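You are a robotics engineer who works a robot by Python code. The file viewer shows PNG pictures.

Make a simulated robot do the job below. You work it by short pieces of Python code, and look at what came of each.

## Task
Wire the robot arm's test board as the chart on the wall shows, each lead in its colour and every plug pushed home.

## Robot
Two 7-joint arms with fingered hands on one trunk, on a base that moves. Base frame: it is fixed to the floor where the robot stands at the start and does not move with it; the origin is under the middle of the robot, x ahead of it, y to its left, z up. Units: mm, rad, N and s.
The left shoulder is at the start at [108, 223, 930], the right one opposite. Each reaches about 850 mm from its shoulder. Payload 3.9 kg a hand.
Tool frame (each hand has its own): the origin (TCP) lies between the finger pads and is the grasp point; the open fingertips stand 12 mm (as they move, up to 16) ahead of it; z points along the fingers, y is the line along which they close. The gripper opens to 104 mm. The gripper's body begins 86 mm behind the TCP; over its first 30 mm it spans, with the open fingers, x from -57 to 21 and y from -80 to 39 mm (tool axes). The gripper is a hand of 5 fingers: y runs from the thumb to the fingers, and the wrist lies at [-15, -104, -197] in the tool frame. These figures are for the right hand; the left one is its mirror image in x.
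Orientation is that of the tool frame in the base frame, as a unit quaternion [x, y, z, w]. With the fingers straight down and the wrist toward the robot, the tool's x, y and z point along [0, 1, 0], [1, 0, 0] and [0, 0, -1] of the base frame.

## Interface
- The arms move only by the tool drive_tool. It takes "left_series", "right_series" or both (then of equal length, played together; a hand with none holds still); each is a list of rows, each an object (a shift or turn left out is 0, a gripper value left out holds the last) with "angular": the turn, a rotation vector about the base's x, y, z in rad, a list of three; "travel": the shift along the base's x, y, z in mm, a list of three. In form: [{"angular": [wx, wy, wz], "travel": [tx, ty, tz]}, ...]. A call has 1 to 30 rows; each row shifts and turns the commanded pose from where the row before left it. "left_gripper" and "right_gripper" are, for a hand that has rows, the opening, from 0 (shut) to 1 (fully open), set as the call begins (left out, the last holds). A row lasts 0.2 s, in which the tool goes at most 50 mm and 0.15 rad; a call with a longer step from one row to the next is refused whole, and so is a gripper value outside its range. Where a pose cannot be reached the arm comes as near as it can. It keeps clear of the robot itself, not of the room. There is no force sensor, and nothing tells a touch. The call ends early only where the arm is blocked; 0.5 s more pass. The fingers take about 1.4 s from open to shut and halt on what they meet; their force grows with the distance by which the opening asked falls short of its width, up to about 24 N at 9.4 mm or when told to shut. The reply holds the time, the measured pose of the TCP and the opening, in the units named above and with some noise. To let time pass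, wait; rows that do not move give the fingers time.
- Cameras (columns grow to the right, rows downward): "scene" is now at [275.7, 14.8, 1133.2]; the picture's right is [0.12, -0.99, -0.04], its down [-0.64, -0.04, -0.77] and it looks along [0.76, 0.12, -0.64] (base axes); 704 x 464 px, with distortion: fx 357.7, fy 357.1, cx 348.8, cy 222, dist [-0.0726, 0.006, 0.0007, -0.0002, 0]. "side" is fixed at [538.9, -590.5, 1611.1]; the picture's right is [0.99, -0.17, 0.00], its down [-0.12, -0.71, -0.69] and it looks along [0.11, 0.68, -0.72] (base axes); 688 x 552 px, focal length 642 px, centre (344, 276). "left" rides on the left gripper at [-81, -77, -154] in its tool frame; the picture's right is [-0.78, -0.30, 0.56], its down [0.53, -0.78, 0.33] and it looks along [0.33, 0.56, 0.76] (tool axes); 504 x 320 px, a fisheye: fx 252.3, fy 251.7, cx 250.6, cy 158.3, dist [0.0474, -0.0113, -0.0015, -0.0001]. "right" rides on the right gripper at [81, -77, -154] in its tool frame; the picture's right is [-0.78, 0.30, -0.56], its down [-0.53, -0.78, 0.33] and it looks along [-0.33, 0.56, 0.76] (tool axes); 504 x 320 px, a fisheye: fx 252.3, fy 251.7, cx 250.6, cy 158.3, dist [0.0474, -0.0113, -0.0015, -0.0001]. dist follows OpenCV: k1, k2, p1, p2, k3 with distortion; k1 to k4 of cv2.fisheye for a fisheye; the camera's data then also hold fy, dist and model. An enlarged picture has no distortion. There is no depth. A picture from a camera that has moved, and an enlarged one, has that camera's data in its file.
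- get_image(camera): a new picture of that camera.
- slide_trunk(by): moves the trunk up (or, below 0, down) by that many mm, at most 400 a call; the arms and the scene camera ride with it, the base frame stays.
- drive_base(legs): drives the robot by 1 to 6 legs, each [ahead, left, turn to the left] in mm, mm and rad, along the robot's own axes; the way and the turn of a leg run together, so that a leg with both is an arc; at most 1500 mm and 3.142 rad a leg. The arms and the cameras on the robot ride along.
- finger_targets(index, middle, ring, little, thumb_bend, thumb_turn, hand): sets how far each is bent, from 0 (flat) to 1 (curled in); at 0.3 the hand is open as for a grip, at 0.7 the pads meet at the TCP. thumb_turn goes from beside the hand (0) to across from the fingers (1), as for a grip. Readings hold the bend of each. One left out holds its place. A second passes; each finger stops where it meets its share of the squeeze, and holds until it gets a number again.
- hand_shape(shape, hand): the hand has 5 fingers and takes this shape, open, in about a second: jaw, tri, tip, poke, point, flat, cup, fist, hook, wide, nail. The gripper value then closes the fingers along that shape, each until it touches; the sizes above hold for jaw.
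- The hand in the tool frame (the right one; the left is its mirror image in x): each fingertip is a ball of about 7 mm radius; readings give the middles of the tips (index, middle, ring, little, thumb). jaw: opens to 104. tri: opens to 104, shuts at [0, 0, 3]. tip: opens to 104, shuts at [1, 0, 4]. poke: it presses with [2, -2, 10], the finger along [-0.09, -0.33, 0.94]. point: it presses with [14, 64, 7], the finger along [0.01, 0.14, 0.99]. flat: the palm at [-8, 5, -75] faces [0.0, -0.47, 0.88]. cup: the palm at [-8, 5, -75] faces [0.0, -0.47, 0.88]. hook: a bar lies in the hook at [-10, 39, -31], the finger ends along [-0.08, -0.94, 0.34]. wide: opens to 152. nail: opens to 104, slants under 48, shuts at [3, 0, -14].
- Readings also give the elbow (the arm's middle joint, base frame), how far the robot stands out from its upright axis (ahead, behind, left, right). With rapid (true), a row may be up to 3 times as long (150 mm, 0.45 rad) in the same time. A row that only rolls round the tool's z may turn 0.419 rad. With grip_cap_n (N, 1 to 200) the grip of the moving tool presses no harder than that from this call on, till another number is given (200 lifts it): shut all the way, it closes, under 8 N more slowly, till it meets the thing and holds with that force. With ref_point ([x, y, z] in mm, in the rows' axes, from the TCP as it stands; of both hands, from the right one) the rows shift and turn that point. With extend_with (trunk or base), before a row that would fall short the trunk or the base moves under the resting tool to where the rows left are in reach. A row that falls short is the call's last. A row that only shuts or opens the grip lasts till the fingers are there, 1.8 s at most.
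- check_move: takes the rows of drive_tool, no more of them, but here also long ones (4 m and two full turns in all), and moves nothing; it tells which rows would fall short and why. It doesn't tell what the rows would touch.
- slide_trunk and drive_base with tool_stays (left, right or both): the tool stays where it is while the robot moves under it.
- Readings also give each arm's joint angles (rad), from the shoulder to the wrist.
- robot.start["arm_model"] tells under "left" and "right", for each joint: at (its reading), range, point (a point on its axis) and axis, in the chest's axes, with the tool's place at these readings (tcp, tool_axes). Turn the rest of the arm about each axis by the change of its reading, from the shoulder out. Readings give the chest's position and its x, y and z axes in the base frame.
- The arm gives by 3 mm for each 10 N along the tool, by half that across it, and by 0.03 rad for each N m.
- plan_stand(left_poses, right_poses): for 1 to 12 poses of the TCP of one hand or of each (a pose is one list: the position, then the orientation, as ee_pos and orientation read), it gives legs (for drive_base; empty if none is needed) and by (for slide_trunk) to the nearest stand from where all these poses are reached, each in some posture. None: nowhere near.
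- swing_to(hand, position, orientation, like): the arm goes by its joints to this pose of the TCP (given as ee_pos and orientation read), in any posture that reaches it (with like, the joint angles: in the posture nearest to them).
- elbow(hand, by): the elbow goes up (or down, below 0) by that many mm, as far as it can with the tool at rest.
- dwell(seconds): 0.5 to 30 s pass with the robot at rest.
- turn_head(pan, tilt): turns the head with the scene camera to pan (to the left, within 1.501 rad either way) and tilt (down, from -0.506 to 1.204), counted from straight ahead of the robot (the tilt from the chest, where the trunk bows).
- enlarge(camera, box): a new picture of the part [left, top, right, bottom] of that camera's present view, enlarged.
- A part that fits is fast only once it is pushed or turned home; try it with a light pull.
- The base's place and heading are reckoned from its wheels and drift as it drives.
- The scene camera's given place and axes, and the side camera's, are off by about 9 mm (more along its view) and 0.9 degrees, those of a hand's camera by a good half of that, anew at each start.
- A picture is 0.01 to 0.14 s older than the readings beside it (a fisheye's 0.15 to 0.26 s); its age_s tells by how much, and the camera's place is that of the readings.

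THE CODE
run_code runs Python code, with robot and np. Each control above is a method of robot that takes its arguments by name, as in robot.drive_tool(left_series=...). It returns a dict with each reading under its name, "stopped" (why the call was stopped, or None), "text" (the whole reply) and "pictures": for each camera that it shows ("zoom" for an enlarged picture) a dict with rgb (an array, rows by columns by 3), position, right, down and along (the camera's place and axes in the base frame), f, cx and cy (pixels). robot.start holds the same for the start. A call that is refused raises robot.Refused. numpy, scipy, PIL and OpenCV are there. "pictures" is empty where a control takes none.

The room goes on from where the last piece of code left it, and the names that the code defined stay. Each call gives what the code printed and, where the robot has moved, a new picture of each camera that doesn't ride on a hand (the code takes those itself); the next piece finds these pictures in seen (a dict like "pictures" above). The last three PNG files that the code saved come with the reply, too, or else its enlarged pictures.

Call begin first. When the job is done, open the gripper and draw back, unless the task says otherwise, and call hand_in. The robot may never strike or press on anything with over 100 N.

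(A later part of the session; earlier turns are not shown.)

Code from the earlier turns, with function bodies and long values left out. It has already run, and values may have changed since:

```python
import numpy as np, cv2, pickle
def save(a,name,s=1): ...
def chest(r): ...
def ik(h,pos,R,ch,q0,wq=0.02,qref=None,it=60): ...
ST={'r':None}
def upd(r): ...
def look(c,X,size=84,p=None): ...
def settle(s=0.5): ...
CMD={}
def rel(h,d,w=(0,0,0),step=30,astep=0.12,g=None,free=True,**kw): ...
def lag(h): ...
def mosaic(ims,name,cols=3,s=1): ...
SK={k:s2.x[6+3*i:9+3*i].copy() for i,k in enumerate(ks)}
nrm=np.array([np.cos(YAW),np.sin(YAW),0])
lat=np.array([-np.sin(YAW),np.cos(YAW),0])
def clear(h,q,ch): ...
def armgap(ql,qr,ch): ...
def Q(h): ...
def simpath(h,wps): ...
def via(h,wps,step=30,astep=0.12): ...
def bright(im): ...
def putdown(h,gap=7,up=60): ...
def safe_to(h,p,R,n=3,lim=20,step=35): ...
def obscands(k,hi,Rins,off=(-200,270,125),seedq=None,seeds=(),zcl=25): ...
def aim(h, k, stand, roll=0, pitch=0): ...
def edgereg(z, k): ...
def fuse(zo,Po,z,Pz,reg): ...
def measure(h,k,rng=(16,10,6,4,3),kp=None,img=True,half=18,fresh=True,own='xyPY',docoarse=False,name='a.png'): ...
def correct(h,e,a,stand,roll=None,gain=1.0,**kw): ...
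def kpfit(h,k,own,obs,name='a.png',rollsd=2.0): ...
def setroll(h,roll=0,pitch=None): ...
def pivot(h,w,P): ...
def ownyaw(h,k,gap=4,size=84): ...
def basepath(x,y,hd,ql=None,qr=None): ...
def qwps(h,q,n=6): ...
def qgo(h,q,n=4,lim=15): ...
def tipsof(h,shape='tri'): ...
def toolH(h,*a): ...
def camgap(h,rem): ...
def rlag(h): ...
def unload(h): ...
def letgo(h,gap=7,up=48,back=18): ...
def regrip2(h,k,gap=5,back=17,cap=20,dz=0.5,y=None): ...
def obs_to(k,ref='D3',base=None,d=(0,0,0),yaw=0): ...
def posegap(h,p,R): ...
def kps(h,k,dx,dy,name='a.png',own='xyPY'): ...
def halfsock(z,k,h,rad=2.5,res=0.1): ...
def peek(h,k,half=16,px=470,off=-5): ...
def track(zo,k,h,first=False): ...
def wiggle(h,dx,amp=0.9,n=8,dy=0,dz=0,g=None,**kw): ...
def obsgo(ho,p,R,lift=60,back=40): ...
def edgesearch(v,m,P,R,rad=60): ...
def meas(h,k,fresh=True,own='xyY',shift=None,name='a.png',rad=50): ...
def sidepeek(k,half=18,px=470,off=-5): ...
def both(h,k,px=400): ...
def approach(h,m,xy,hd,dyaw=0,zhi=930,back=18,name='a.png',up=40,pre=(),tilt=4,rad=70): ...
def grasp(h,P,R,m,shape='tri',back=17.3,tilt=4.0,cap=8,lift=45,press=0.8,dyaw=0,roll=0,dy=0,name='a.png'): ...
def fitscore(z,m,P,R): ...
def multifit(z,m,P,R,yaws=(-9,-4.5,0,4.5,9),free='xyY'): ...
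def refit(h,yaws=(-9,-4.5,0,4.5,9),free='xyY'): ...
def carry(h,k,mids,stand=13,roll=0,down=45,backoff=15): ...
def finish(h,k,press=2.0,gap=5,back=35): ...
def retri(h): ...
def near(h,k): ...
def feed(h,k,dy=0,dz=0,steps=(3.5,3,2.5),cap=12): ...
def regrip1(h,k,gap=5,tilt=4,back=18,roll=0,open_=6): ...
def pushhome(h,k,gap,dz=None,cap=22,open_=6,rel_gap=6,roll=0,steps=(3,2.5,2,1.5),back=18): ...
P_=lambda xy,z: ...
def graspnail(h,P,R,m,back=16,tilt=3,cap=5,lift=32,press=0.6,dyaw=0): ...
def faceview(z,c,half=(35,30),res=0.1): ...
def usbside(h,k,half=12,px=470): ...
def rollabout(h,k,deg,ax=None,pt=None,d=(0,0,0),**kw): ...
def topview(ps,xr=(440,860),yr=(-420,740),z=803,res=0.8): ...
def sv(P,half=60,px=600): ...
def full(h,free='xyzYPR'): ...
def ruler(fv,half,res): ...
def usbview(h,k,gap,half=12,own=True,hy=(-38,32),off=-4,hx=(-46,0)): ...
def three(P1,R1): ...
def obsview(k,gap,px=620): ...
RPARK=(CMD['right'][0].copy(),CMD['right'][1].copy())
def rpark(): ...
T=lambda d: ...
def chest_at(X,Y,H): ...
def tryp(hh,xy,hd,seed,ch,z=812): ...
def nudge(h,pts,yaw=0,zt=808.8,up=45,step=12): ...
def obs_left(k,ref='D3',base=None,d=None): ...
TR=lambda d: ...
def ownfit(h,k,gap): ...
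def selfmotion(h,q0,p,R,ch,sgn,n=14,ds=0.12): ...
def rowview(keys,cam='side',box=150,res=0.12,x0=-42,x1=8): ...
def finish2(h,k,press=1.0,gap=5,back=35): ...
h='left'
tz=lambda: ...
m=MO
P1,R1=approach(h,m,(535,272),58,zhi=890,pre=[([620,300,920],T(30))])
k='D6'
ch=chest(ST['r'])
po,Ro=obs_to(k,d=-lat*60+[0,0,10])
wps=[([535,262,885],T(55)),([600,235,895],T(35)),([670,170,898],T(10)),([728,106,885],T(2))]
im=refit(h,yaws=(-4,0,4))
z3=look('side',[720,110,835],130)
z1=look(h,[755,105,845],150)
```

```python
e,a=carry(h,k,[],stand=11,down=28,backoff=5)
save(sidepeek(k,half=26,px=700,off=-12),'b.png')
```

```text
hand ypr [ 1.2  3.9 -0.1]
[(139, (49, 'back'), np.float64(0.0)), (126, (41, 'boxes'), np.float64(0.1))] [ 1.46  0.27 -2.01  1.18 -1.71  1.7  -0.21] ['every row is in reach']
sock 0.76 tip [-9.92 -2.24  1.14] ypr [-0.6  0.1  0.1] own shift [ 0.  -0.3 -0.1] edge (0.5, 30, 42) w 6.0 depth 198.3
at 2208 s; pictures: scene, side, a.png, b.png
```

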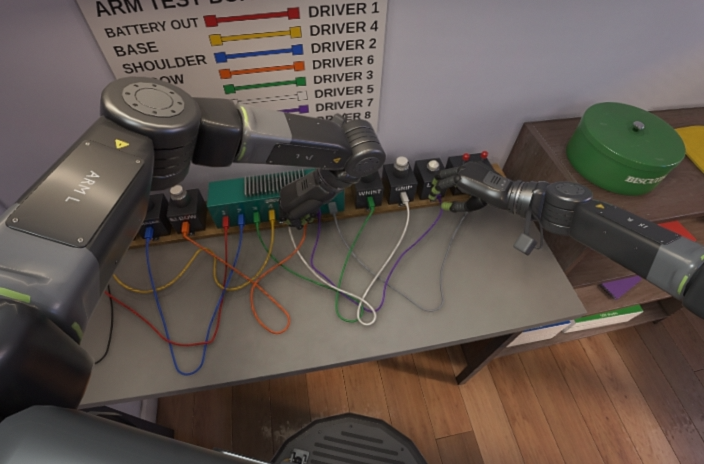

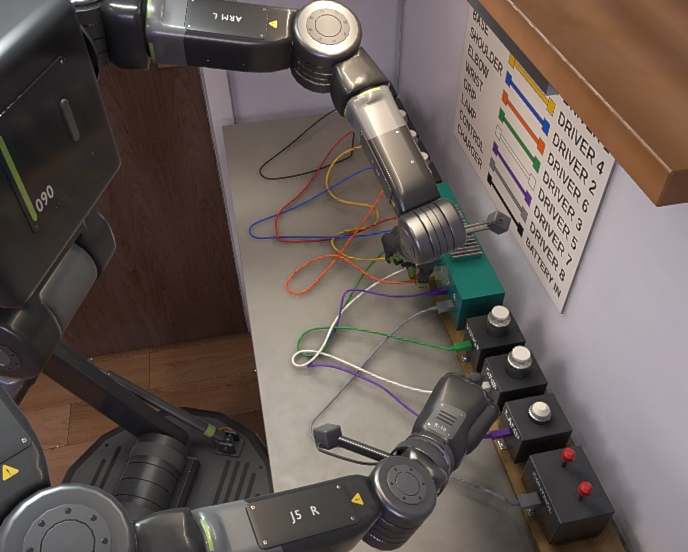

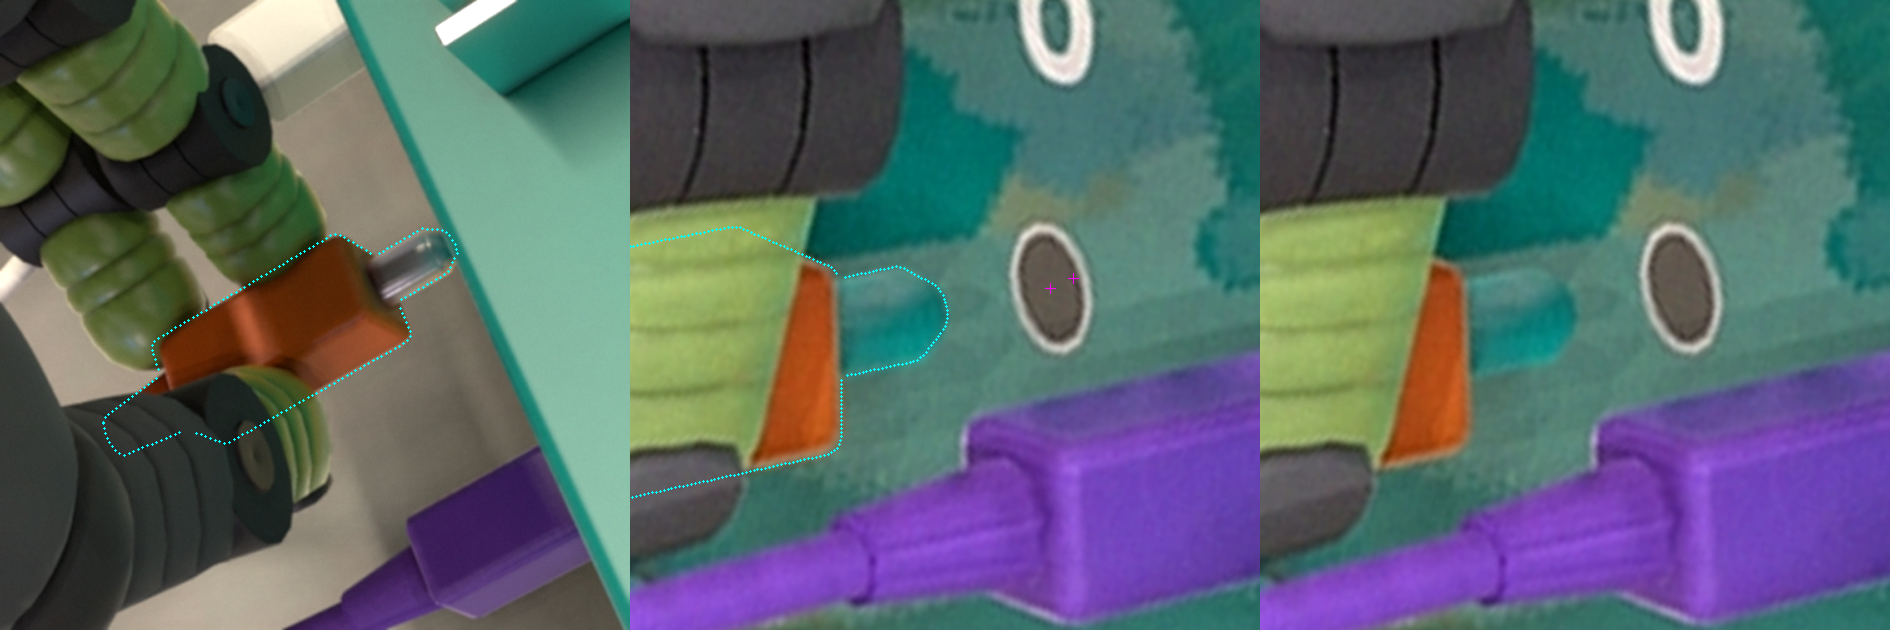

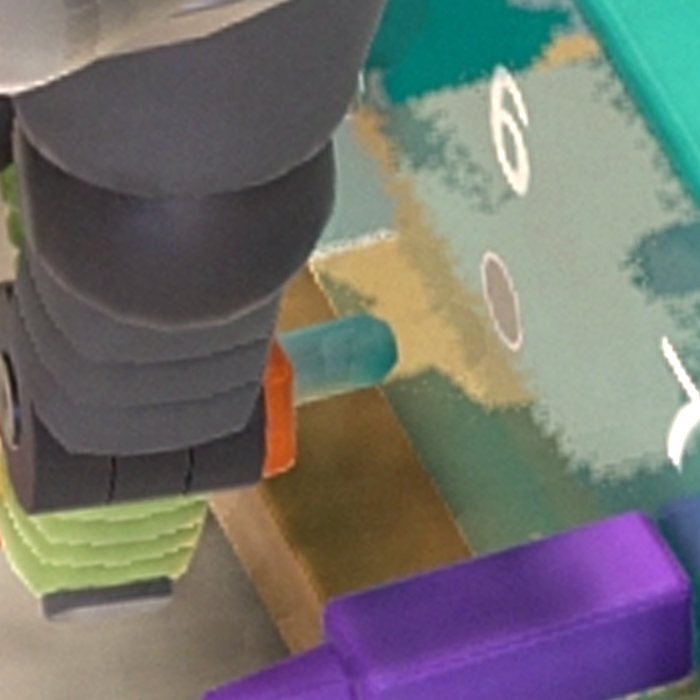

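```python
e=np.array([-9.92,-2.1,1.1]); correct(h,e,a*0,2.5); near(h,k)
```

```text
lag [-1.1 -0.9 -0.1] w 6.0 s 0.54
at 2209 s; pictures: scene, side, a.png
```

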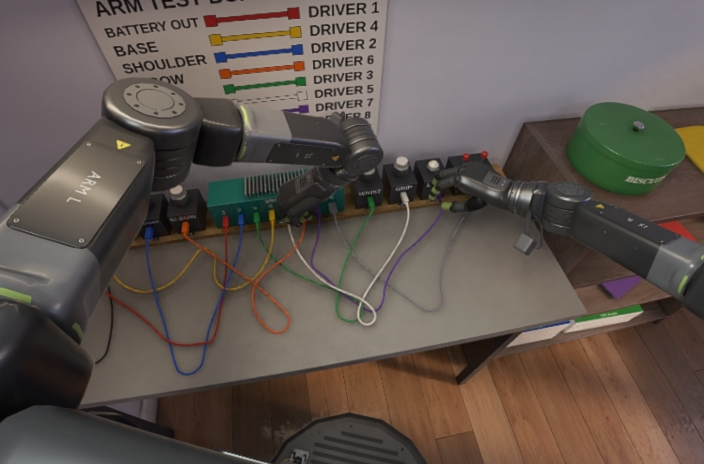

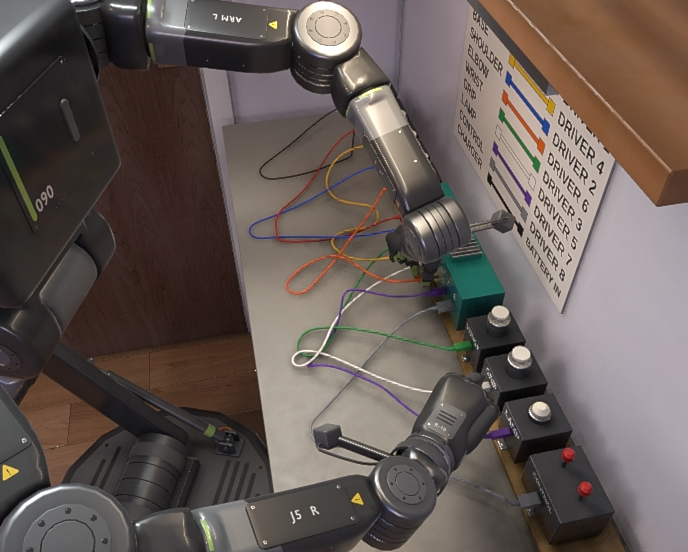

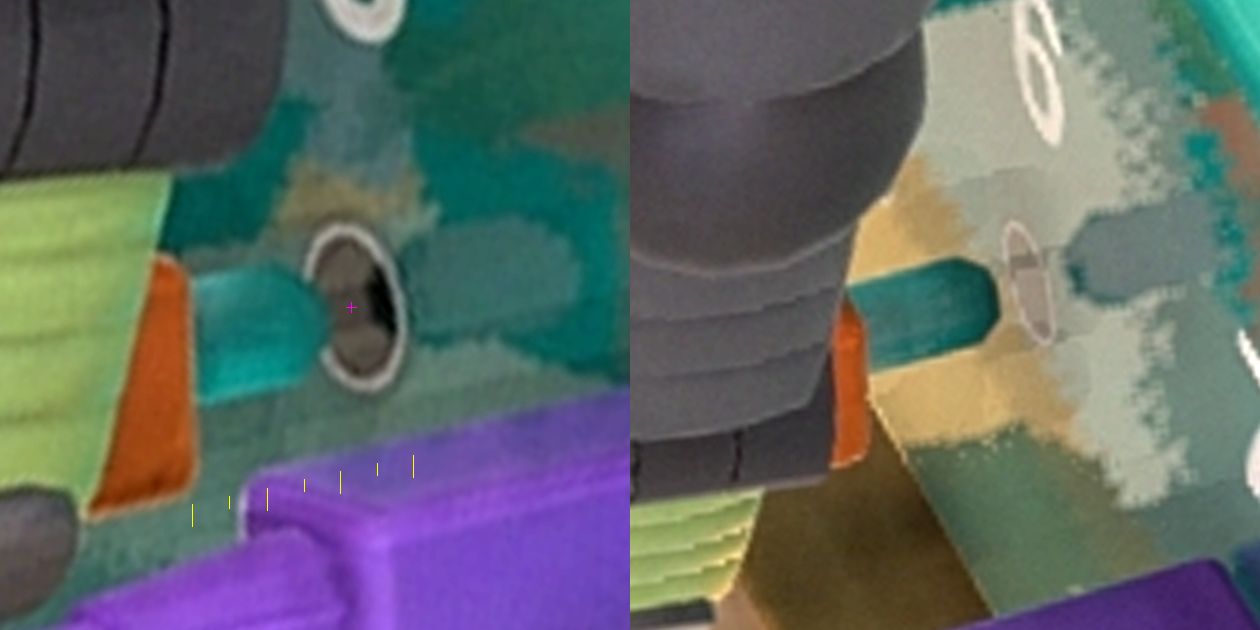

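```python
feed(h,k,0.0,0.0,steps=(3,3,2.5,2))
```

```text
lag [-0.3  0.1 -0.9] w 6.0 s 0.58
  lag [-0.8 -0.4 -0.4] w 6.0 s 0.57
  lag [-1.  -1.   1.4] w 7.0 s 0.53
  lag [-3.4 -1.1  1.3] w 7.0 s 0.55
at 2218 s; pictures: scene, side, a.png
```

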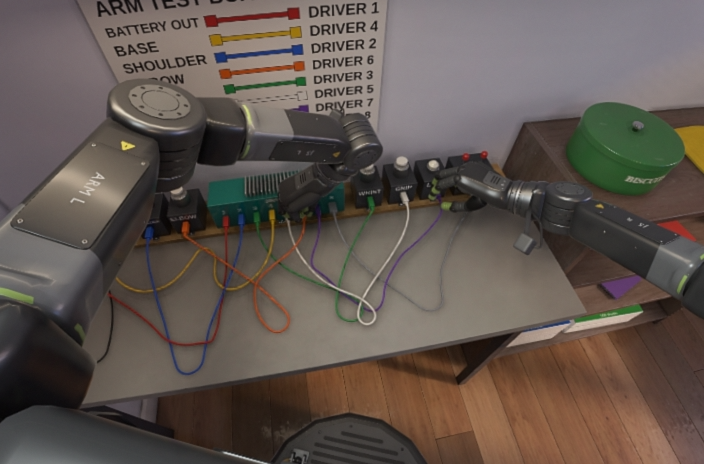

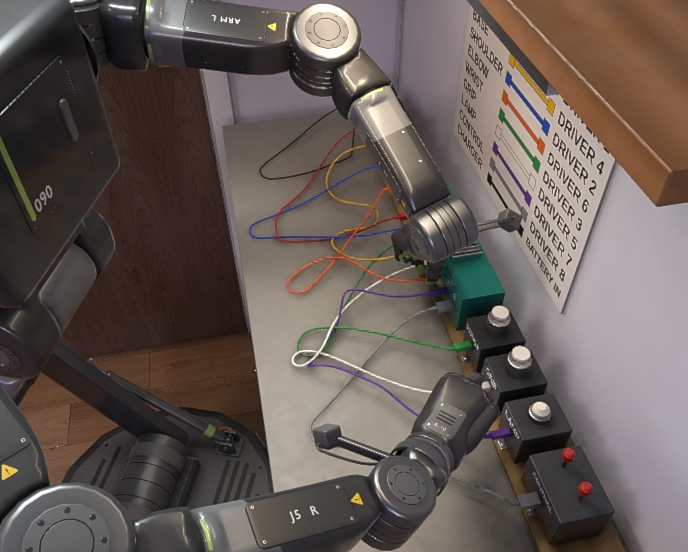

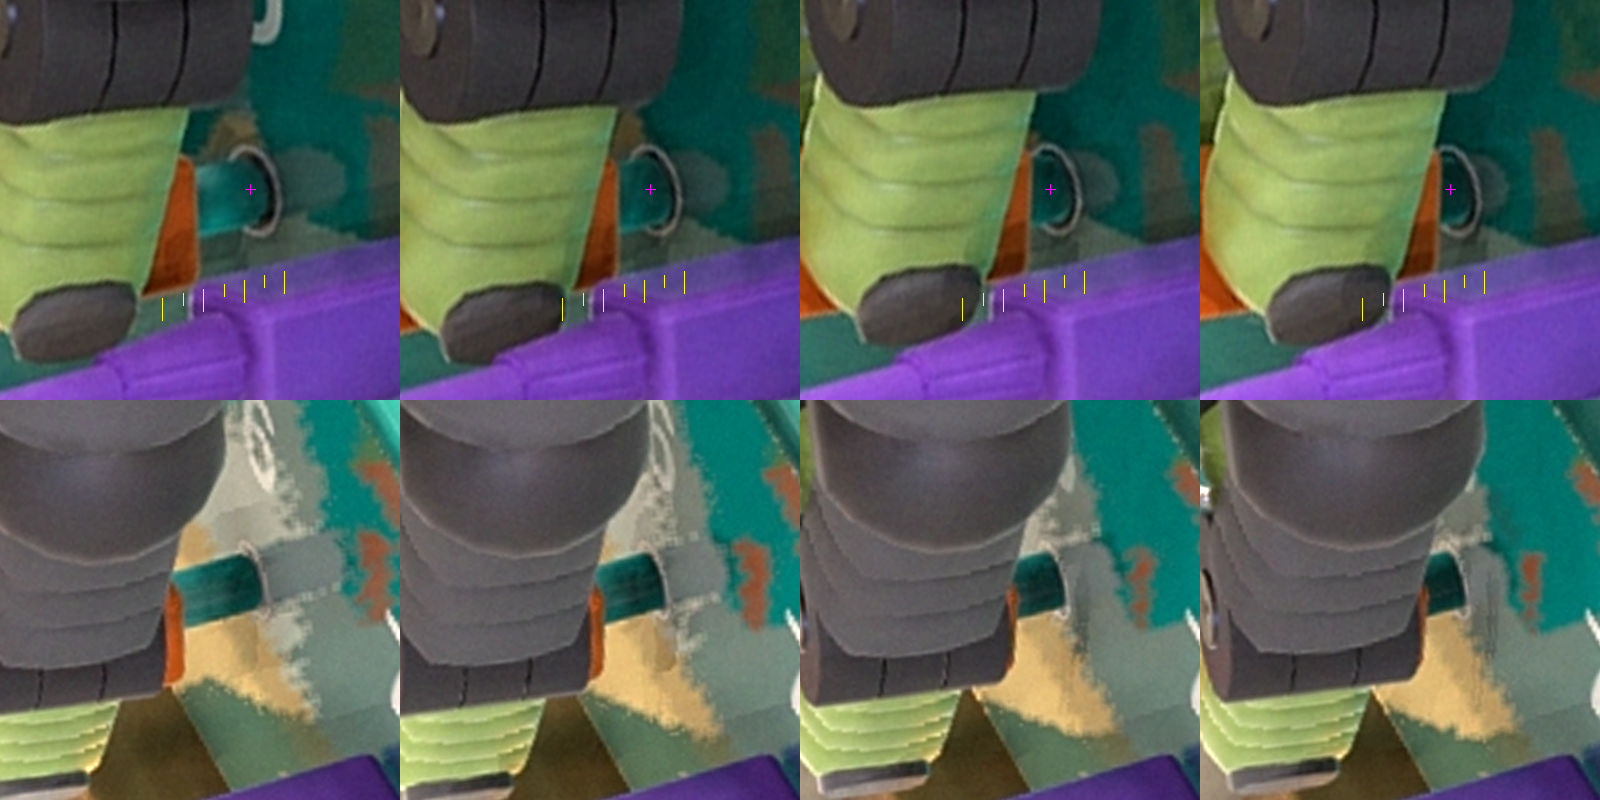

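```python
pushhome(h,k,4.5,open_=4.5,rel_gap=4,back=18.5)
```

```text
multifit 116 [797.55 104.26 845.2 ] [ 1.8 -0.   0. ]
plug [-4.9 -0.5  0. ] yaw 0.4 edge (-0.02380952380952438, 42, 42)
  lag [-1.5 -1.2 -0.2] w 6.8 s 0.58
  lag [-1.7 -0.5  0.3] w 6.8 s 0.58
  lag [-3.3 -1.3  0.2] w 6.9 s 0.63
  lag [-2.2 -1.5  1.9] w 6.9 s 0.31
  lag [-2.8 -1.7  1.3] w 6.9 s 0.34
at 2241 s; pictures: scene, side, b.png, a.png
```

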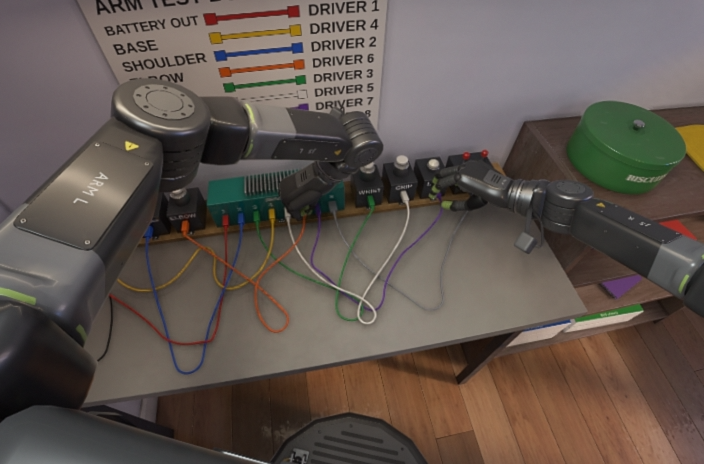

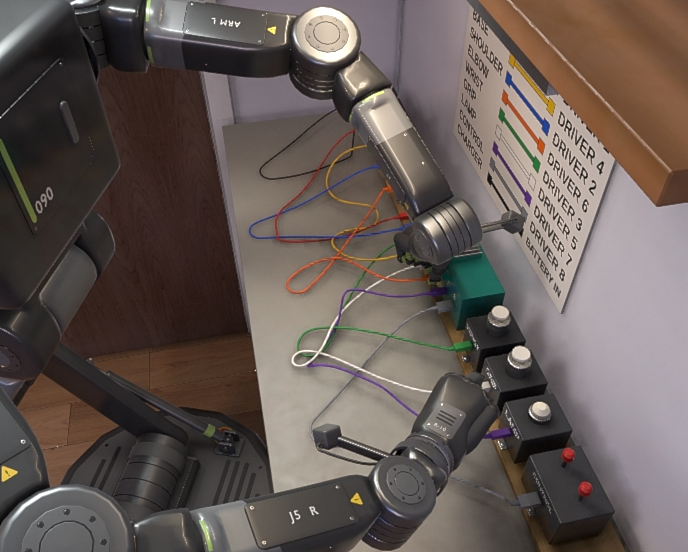

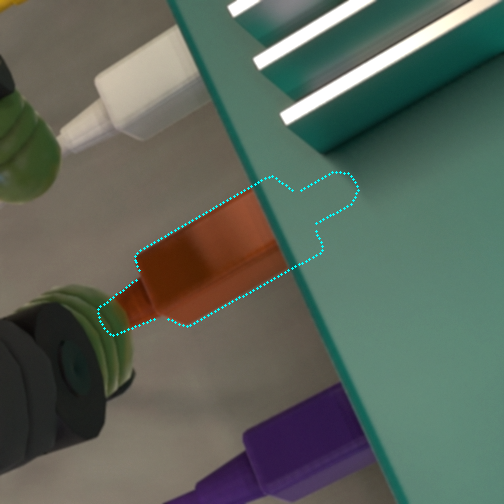

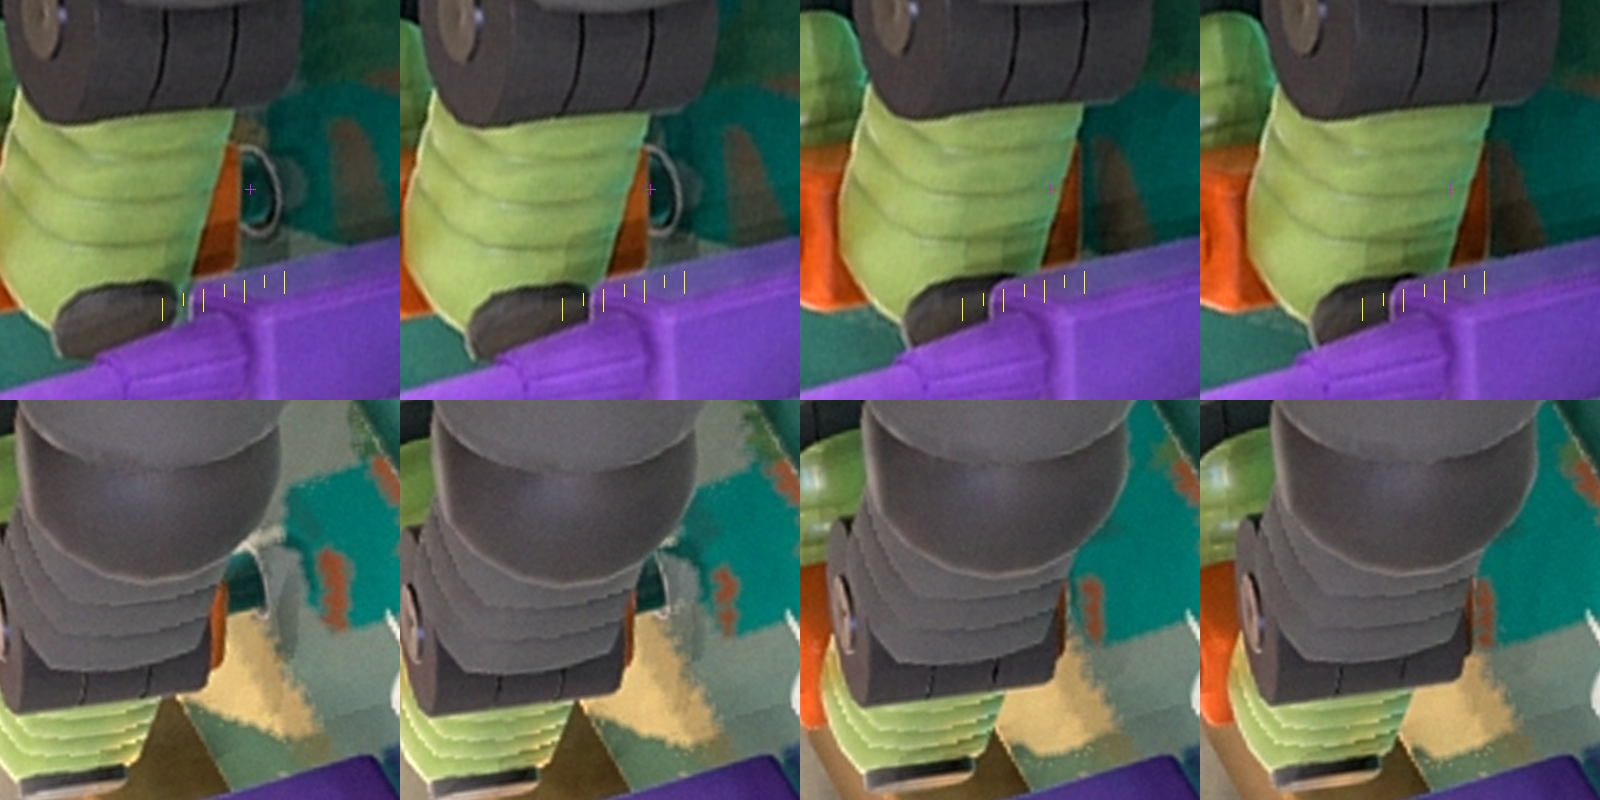

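```python
finish2(h,k,press=1.5,gap=4)
z3=look('side',[760,105,860],115); save(bright(z3['rgb']),'b.png')
```

```text
lag [-3.8 -1.2  1. ] w 6.8 s 0.35
  lag [ 0.3 -0.1 -0.3] w 6.9 s 0.37
  lag [-5.  -0.5  1.3] w 6.8 s 0.34
  lag [ 0.6  0.2 -0.1] w 13.0 s 0.32
at 2253 s; pictures: scene, side, a.png, b.png
```

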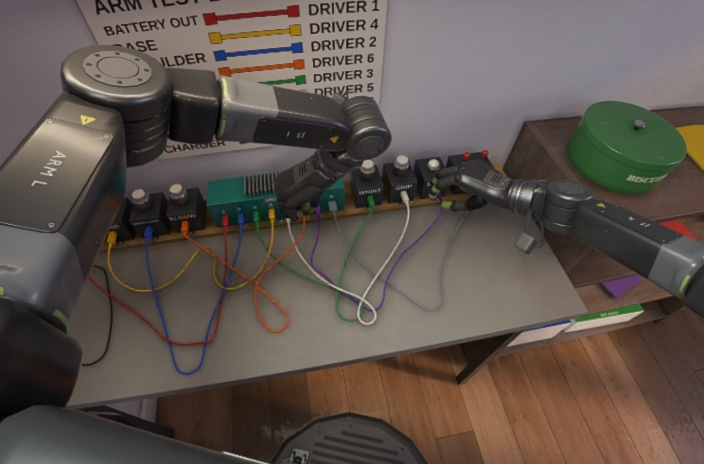

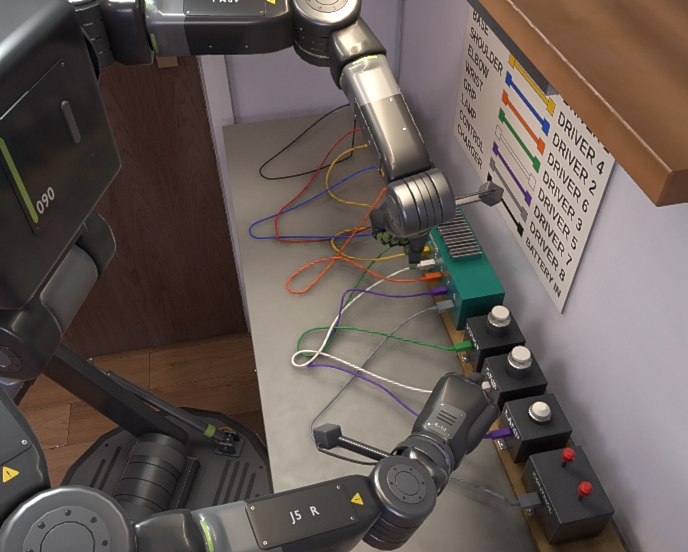

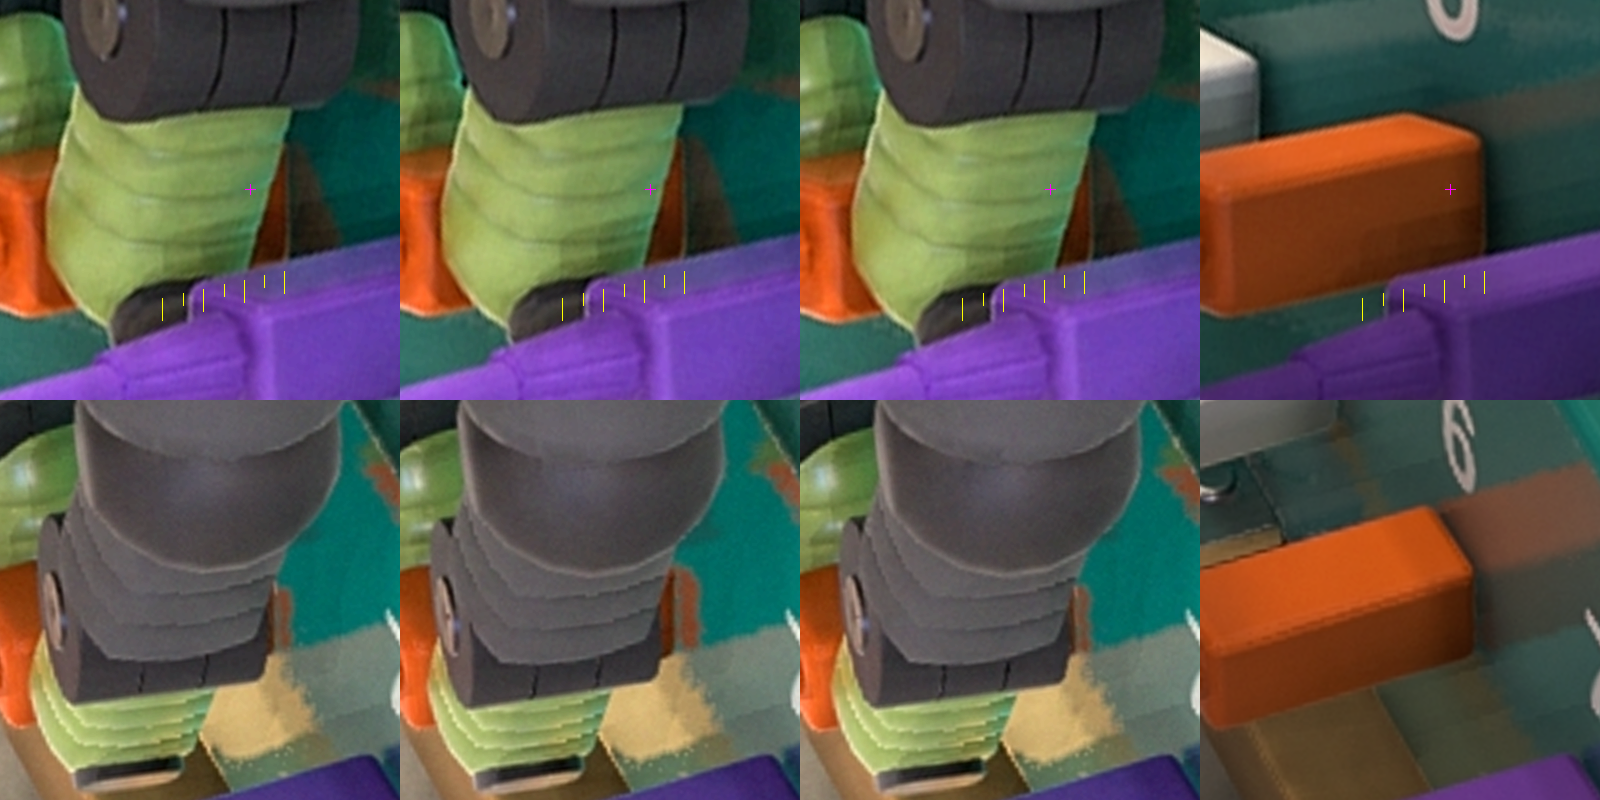

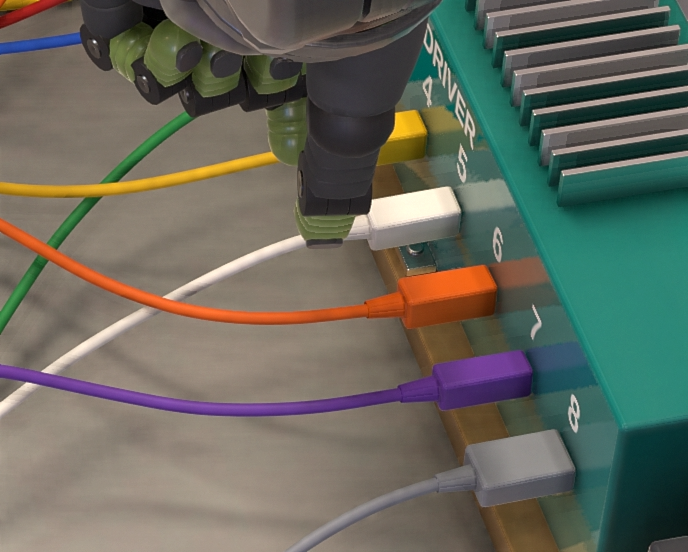

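```python
wps=[([690,115,915],T(2)),([560,200,935],T(20))]
if simpath(h,wps): via(h,wps)
settle(); print(Q(h),clear(h,Q(h),chest(ST['r'])))
mosaic([rowview(['D1','D2','D3','D4'],box=115,res=0.11),rowview(['D5','D6','D7','D8'],box=115,res=0.11)],'a.png',cols=1)
mosaic([sidepeek(k_,half=24,px=450,off=-8) for k_ in ['CH','IN','OUT','BASE','SH','EL']],'b.png',cols=3)
```

```text
[(157, (75, 'back'), np.float64(0.0)), (195, (107, 'shelf'), np.float64(0.0))] [ 1.59  0.65 -1.94  2.14 -1.43  1.82  0.67] ['every row is in reach']
[ 1.63  0.62 -2.01  2.14 -1.42  1.76  0.67] (np.float64(90.24874392805586), 'shelf')
at 2256 s; pictures: scene, side, a.png, b.png
```

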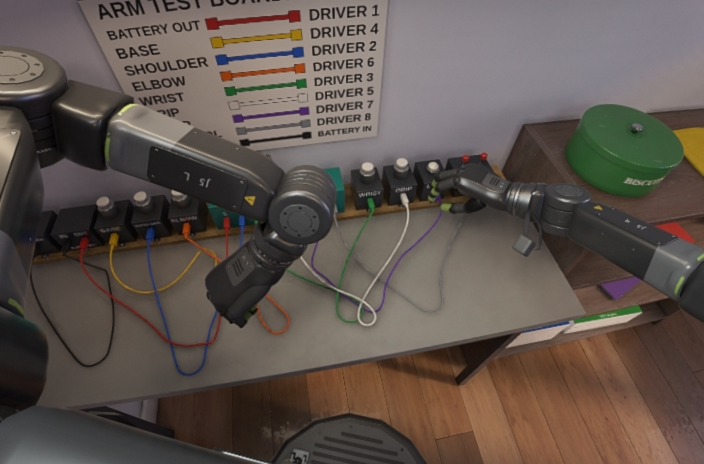

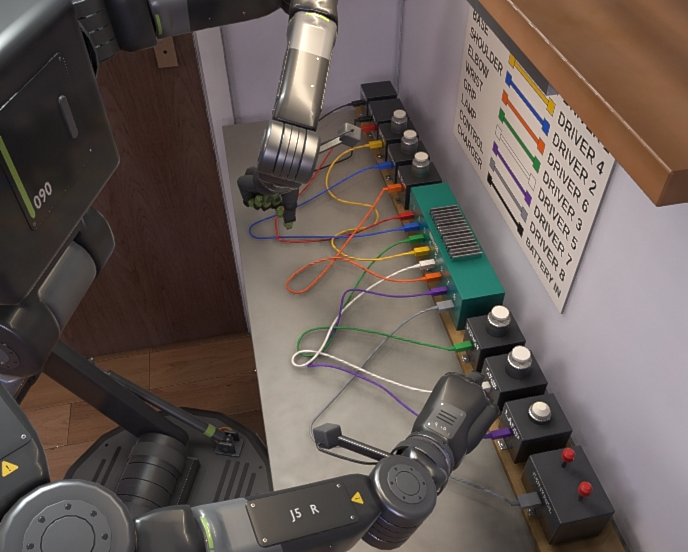

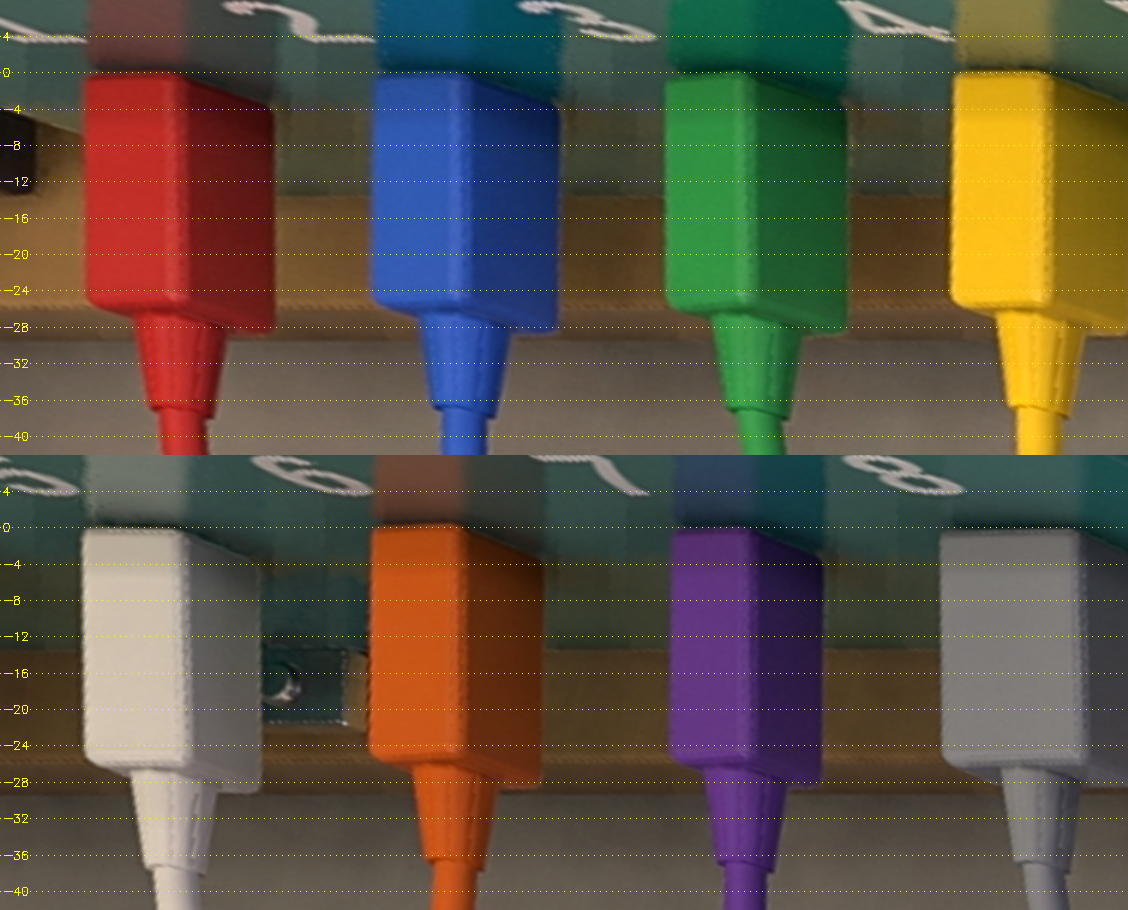

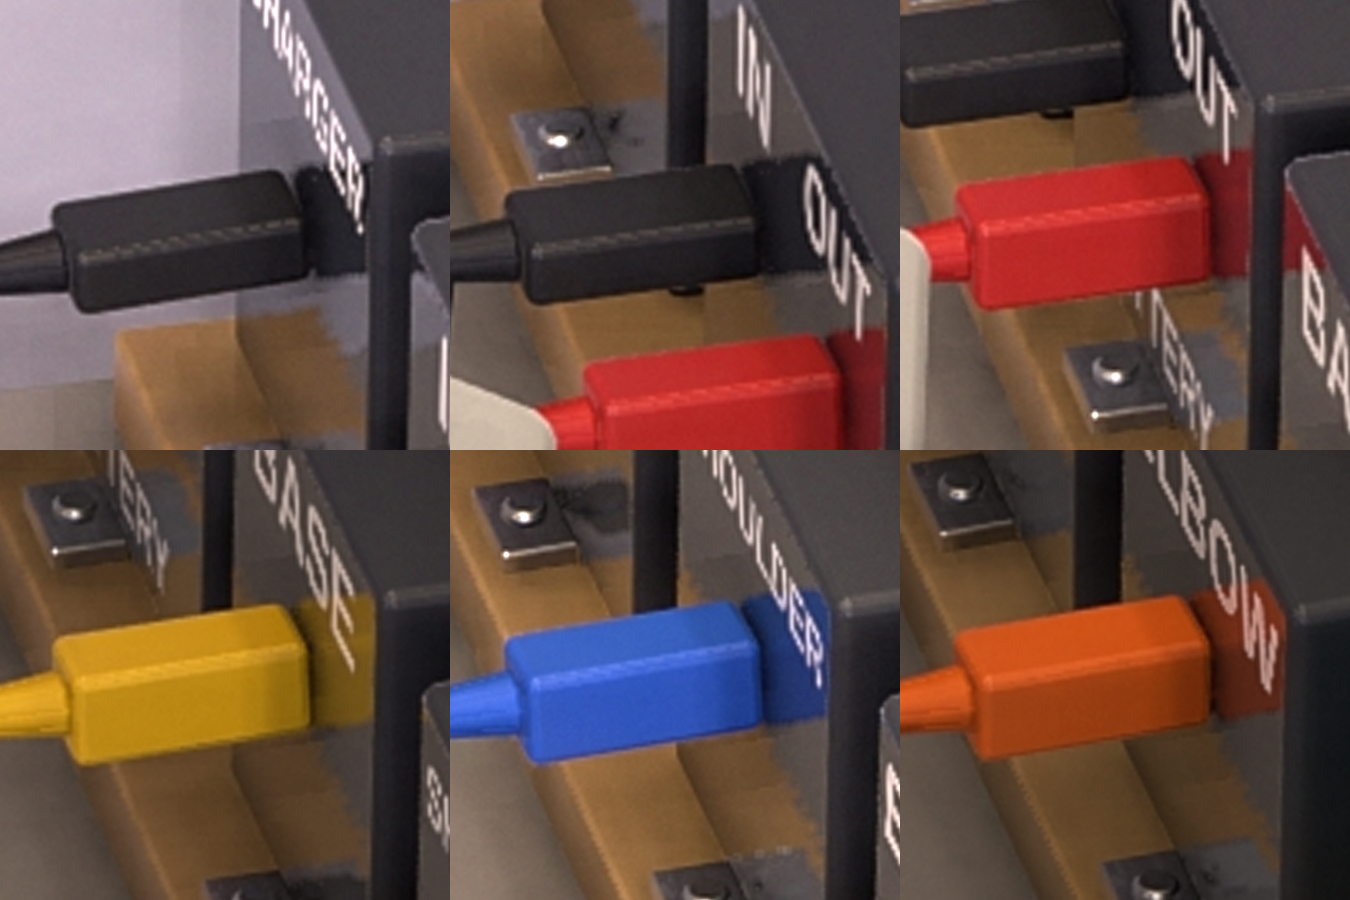

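```python
p0,R0=CMD['right']; wr=[(p0+[-35,15,70],R0),(np.array([640,-90,1020.]),RPARK[1]),(np.array([560,-110,1040.]),RPARK[1])]
if simpath('right',wr): via('right',wr,step=35)
wl=[(np.array([520,250,985.]),T(35))]
if simpath('left',wl): via('left',wl)
for h_ in ('left','right'):
    upd(robot.hand_shape(shape='jaw',hand=h_)); rel(h_,[0,0,0],g=1.0)
settle(); print(Q('left'),clear('left',Q('left'),chest(ST['r'])),Q('right'),clear('right',Q('right'),chest(ST['r'])),ST['r']['left_width'],ST['r']['right_width'])
mosaic([sidepeek(k_,half=24,px=450,off=-8) for k_ in ['WR','GR','LA','CO']],'b.png',cols=4)
z=robot.enlarge(camera='side',box=[420,0,660,320])['pictures']['zoom']; save(z['rgb'],'a.png')
```

```text
[(231, (73, 'tin'), np.float64(0.0)), (124, (118, 'tin'), np.float64(0.0)), (121, (226, 'tin'), np.float64(0.0))] [ 1.46  1.16 -1.86  2.32 -0.24 -0.19  1.41] ['every row is in reach']
[(137, (74, 'shelf'), np.float64(0.0))] [ 1.74  0.84 -1.98  2.32 -1.24  1.76  0.87] ['every row is in reach']
[ 1.73  0.84 -1.97  2.33 -1.24  1.77  0.89] (np.float64(75.50945632550003), 'shelf') [ 1.45  1.17 -1.84  2.33 -0.2  -0.2   1.37] (np.float64(219.31866107173755), 'table') 97.2 101.5
at 2264 s; pictures: scene, side, b.png, a.png
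```

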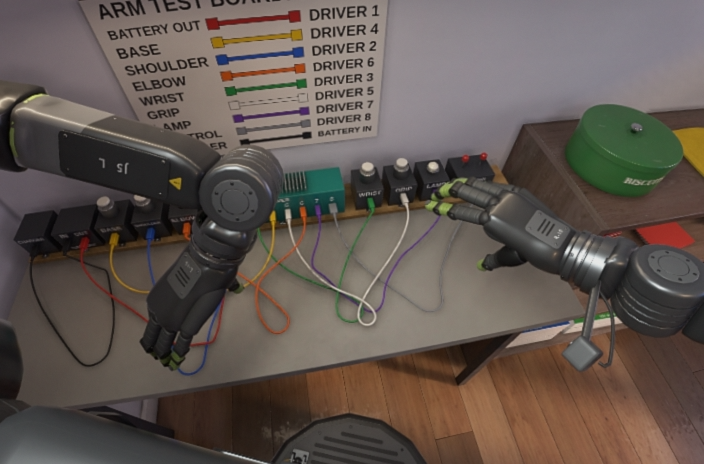

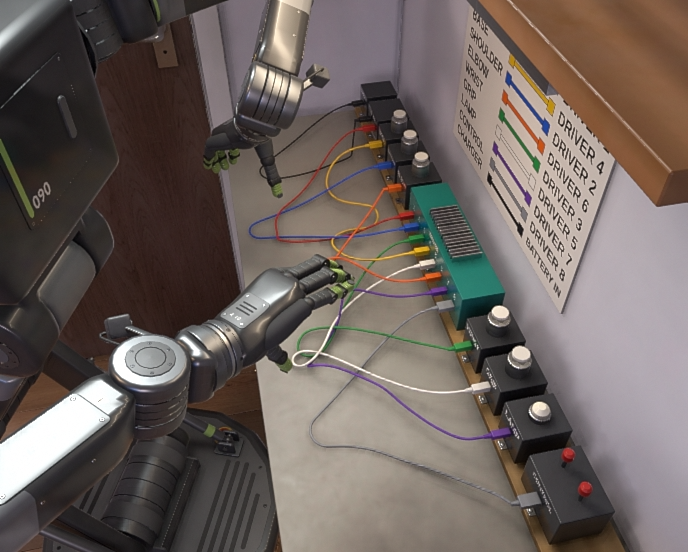

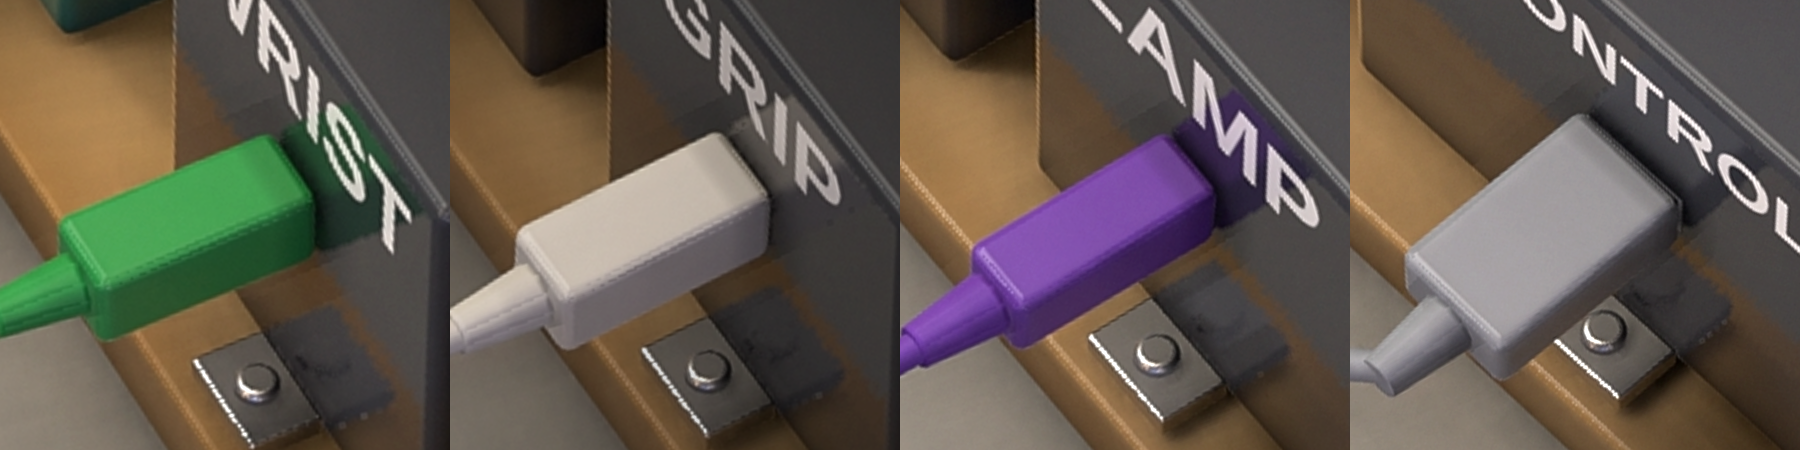

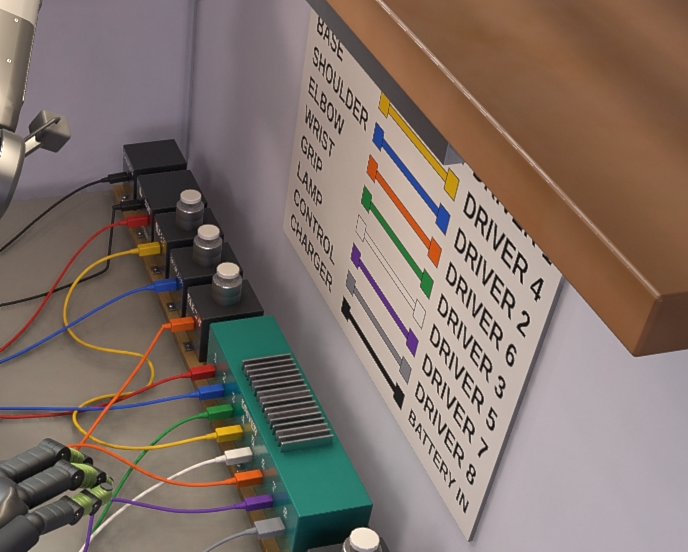

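```python
HH=dict({k_:11 for k_ in SK},CH=7.5,IN=7.5,D8=9.3,CO=9.3,D7=10,LA=10)
def frontview(k_,res=0.06):
    z=look('side',SK[k_]-nrm*8,115)
    L,N=np.meshgrid(np.arange(10,-9,-res),np.arange(4,-30,-res)); Pw=SK[k_]+L[...,None]*lat+N[...,None]*nrm+[0,0,HH[k_]/2]
    d=Pw-z['position']; w=d@z['along']; u=z['f']*(d@z['right'])/w+z['cx']; v=z['f']*(d@z['down'])/w+z['cy']
    out=cv2.remap(z['rgb'],u.astype('f4'),v.astype('f4'),cv2.INTER_CUBIC)
    g=0.55 if k_ in('CH','IN') else 0.8
    out=(255*(bright(out)/255.)**g).astype('u1').copy()
    for n_ in (1,0,-1,-25,-26,-27):
        y=int(round((4-n_)/res)); out[y,::5]=(0,255,255) if n_ in(0,-26) else (255,255,0)
    cv2.putText(out,k_,(4,250),0,0.8,(255,255,255),2); return out
ks=['CH','IN','OUT','BASE','SH','EL','WR','GR','LA','CO','D6','D8']
mosaic([frontview(k_) for k_ in ks],'a.png',cols=6)
```

```text
at 2267 s; pictures: a.png
```

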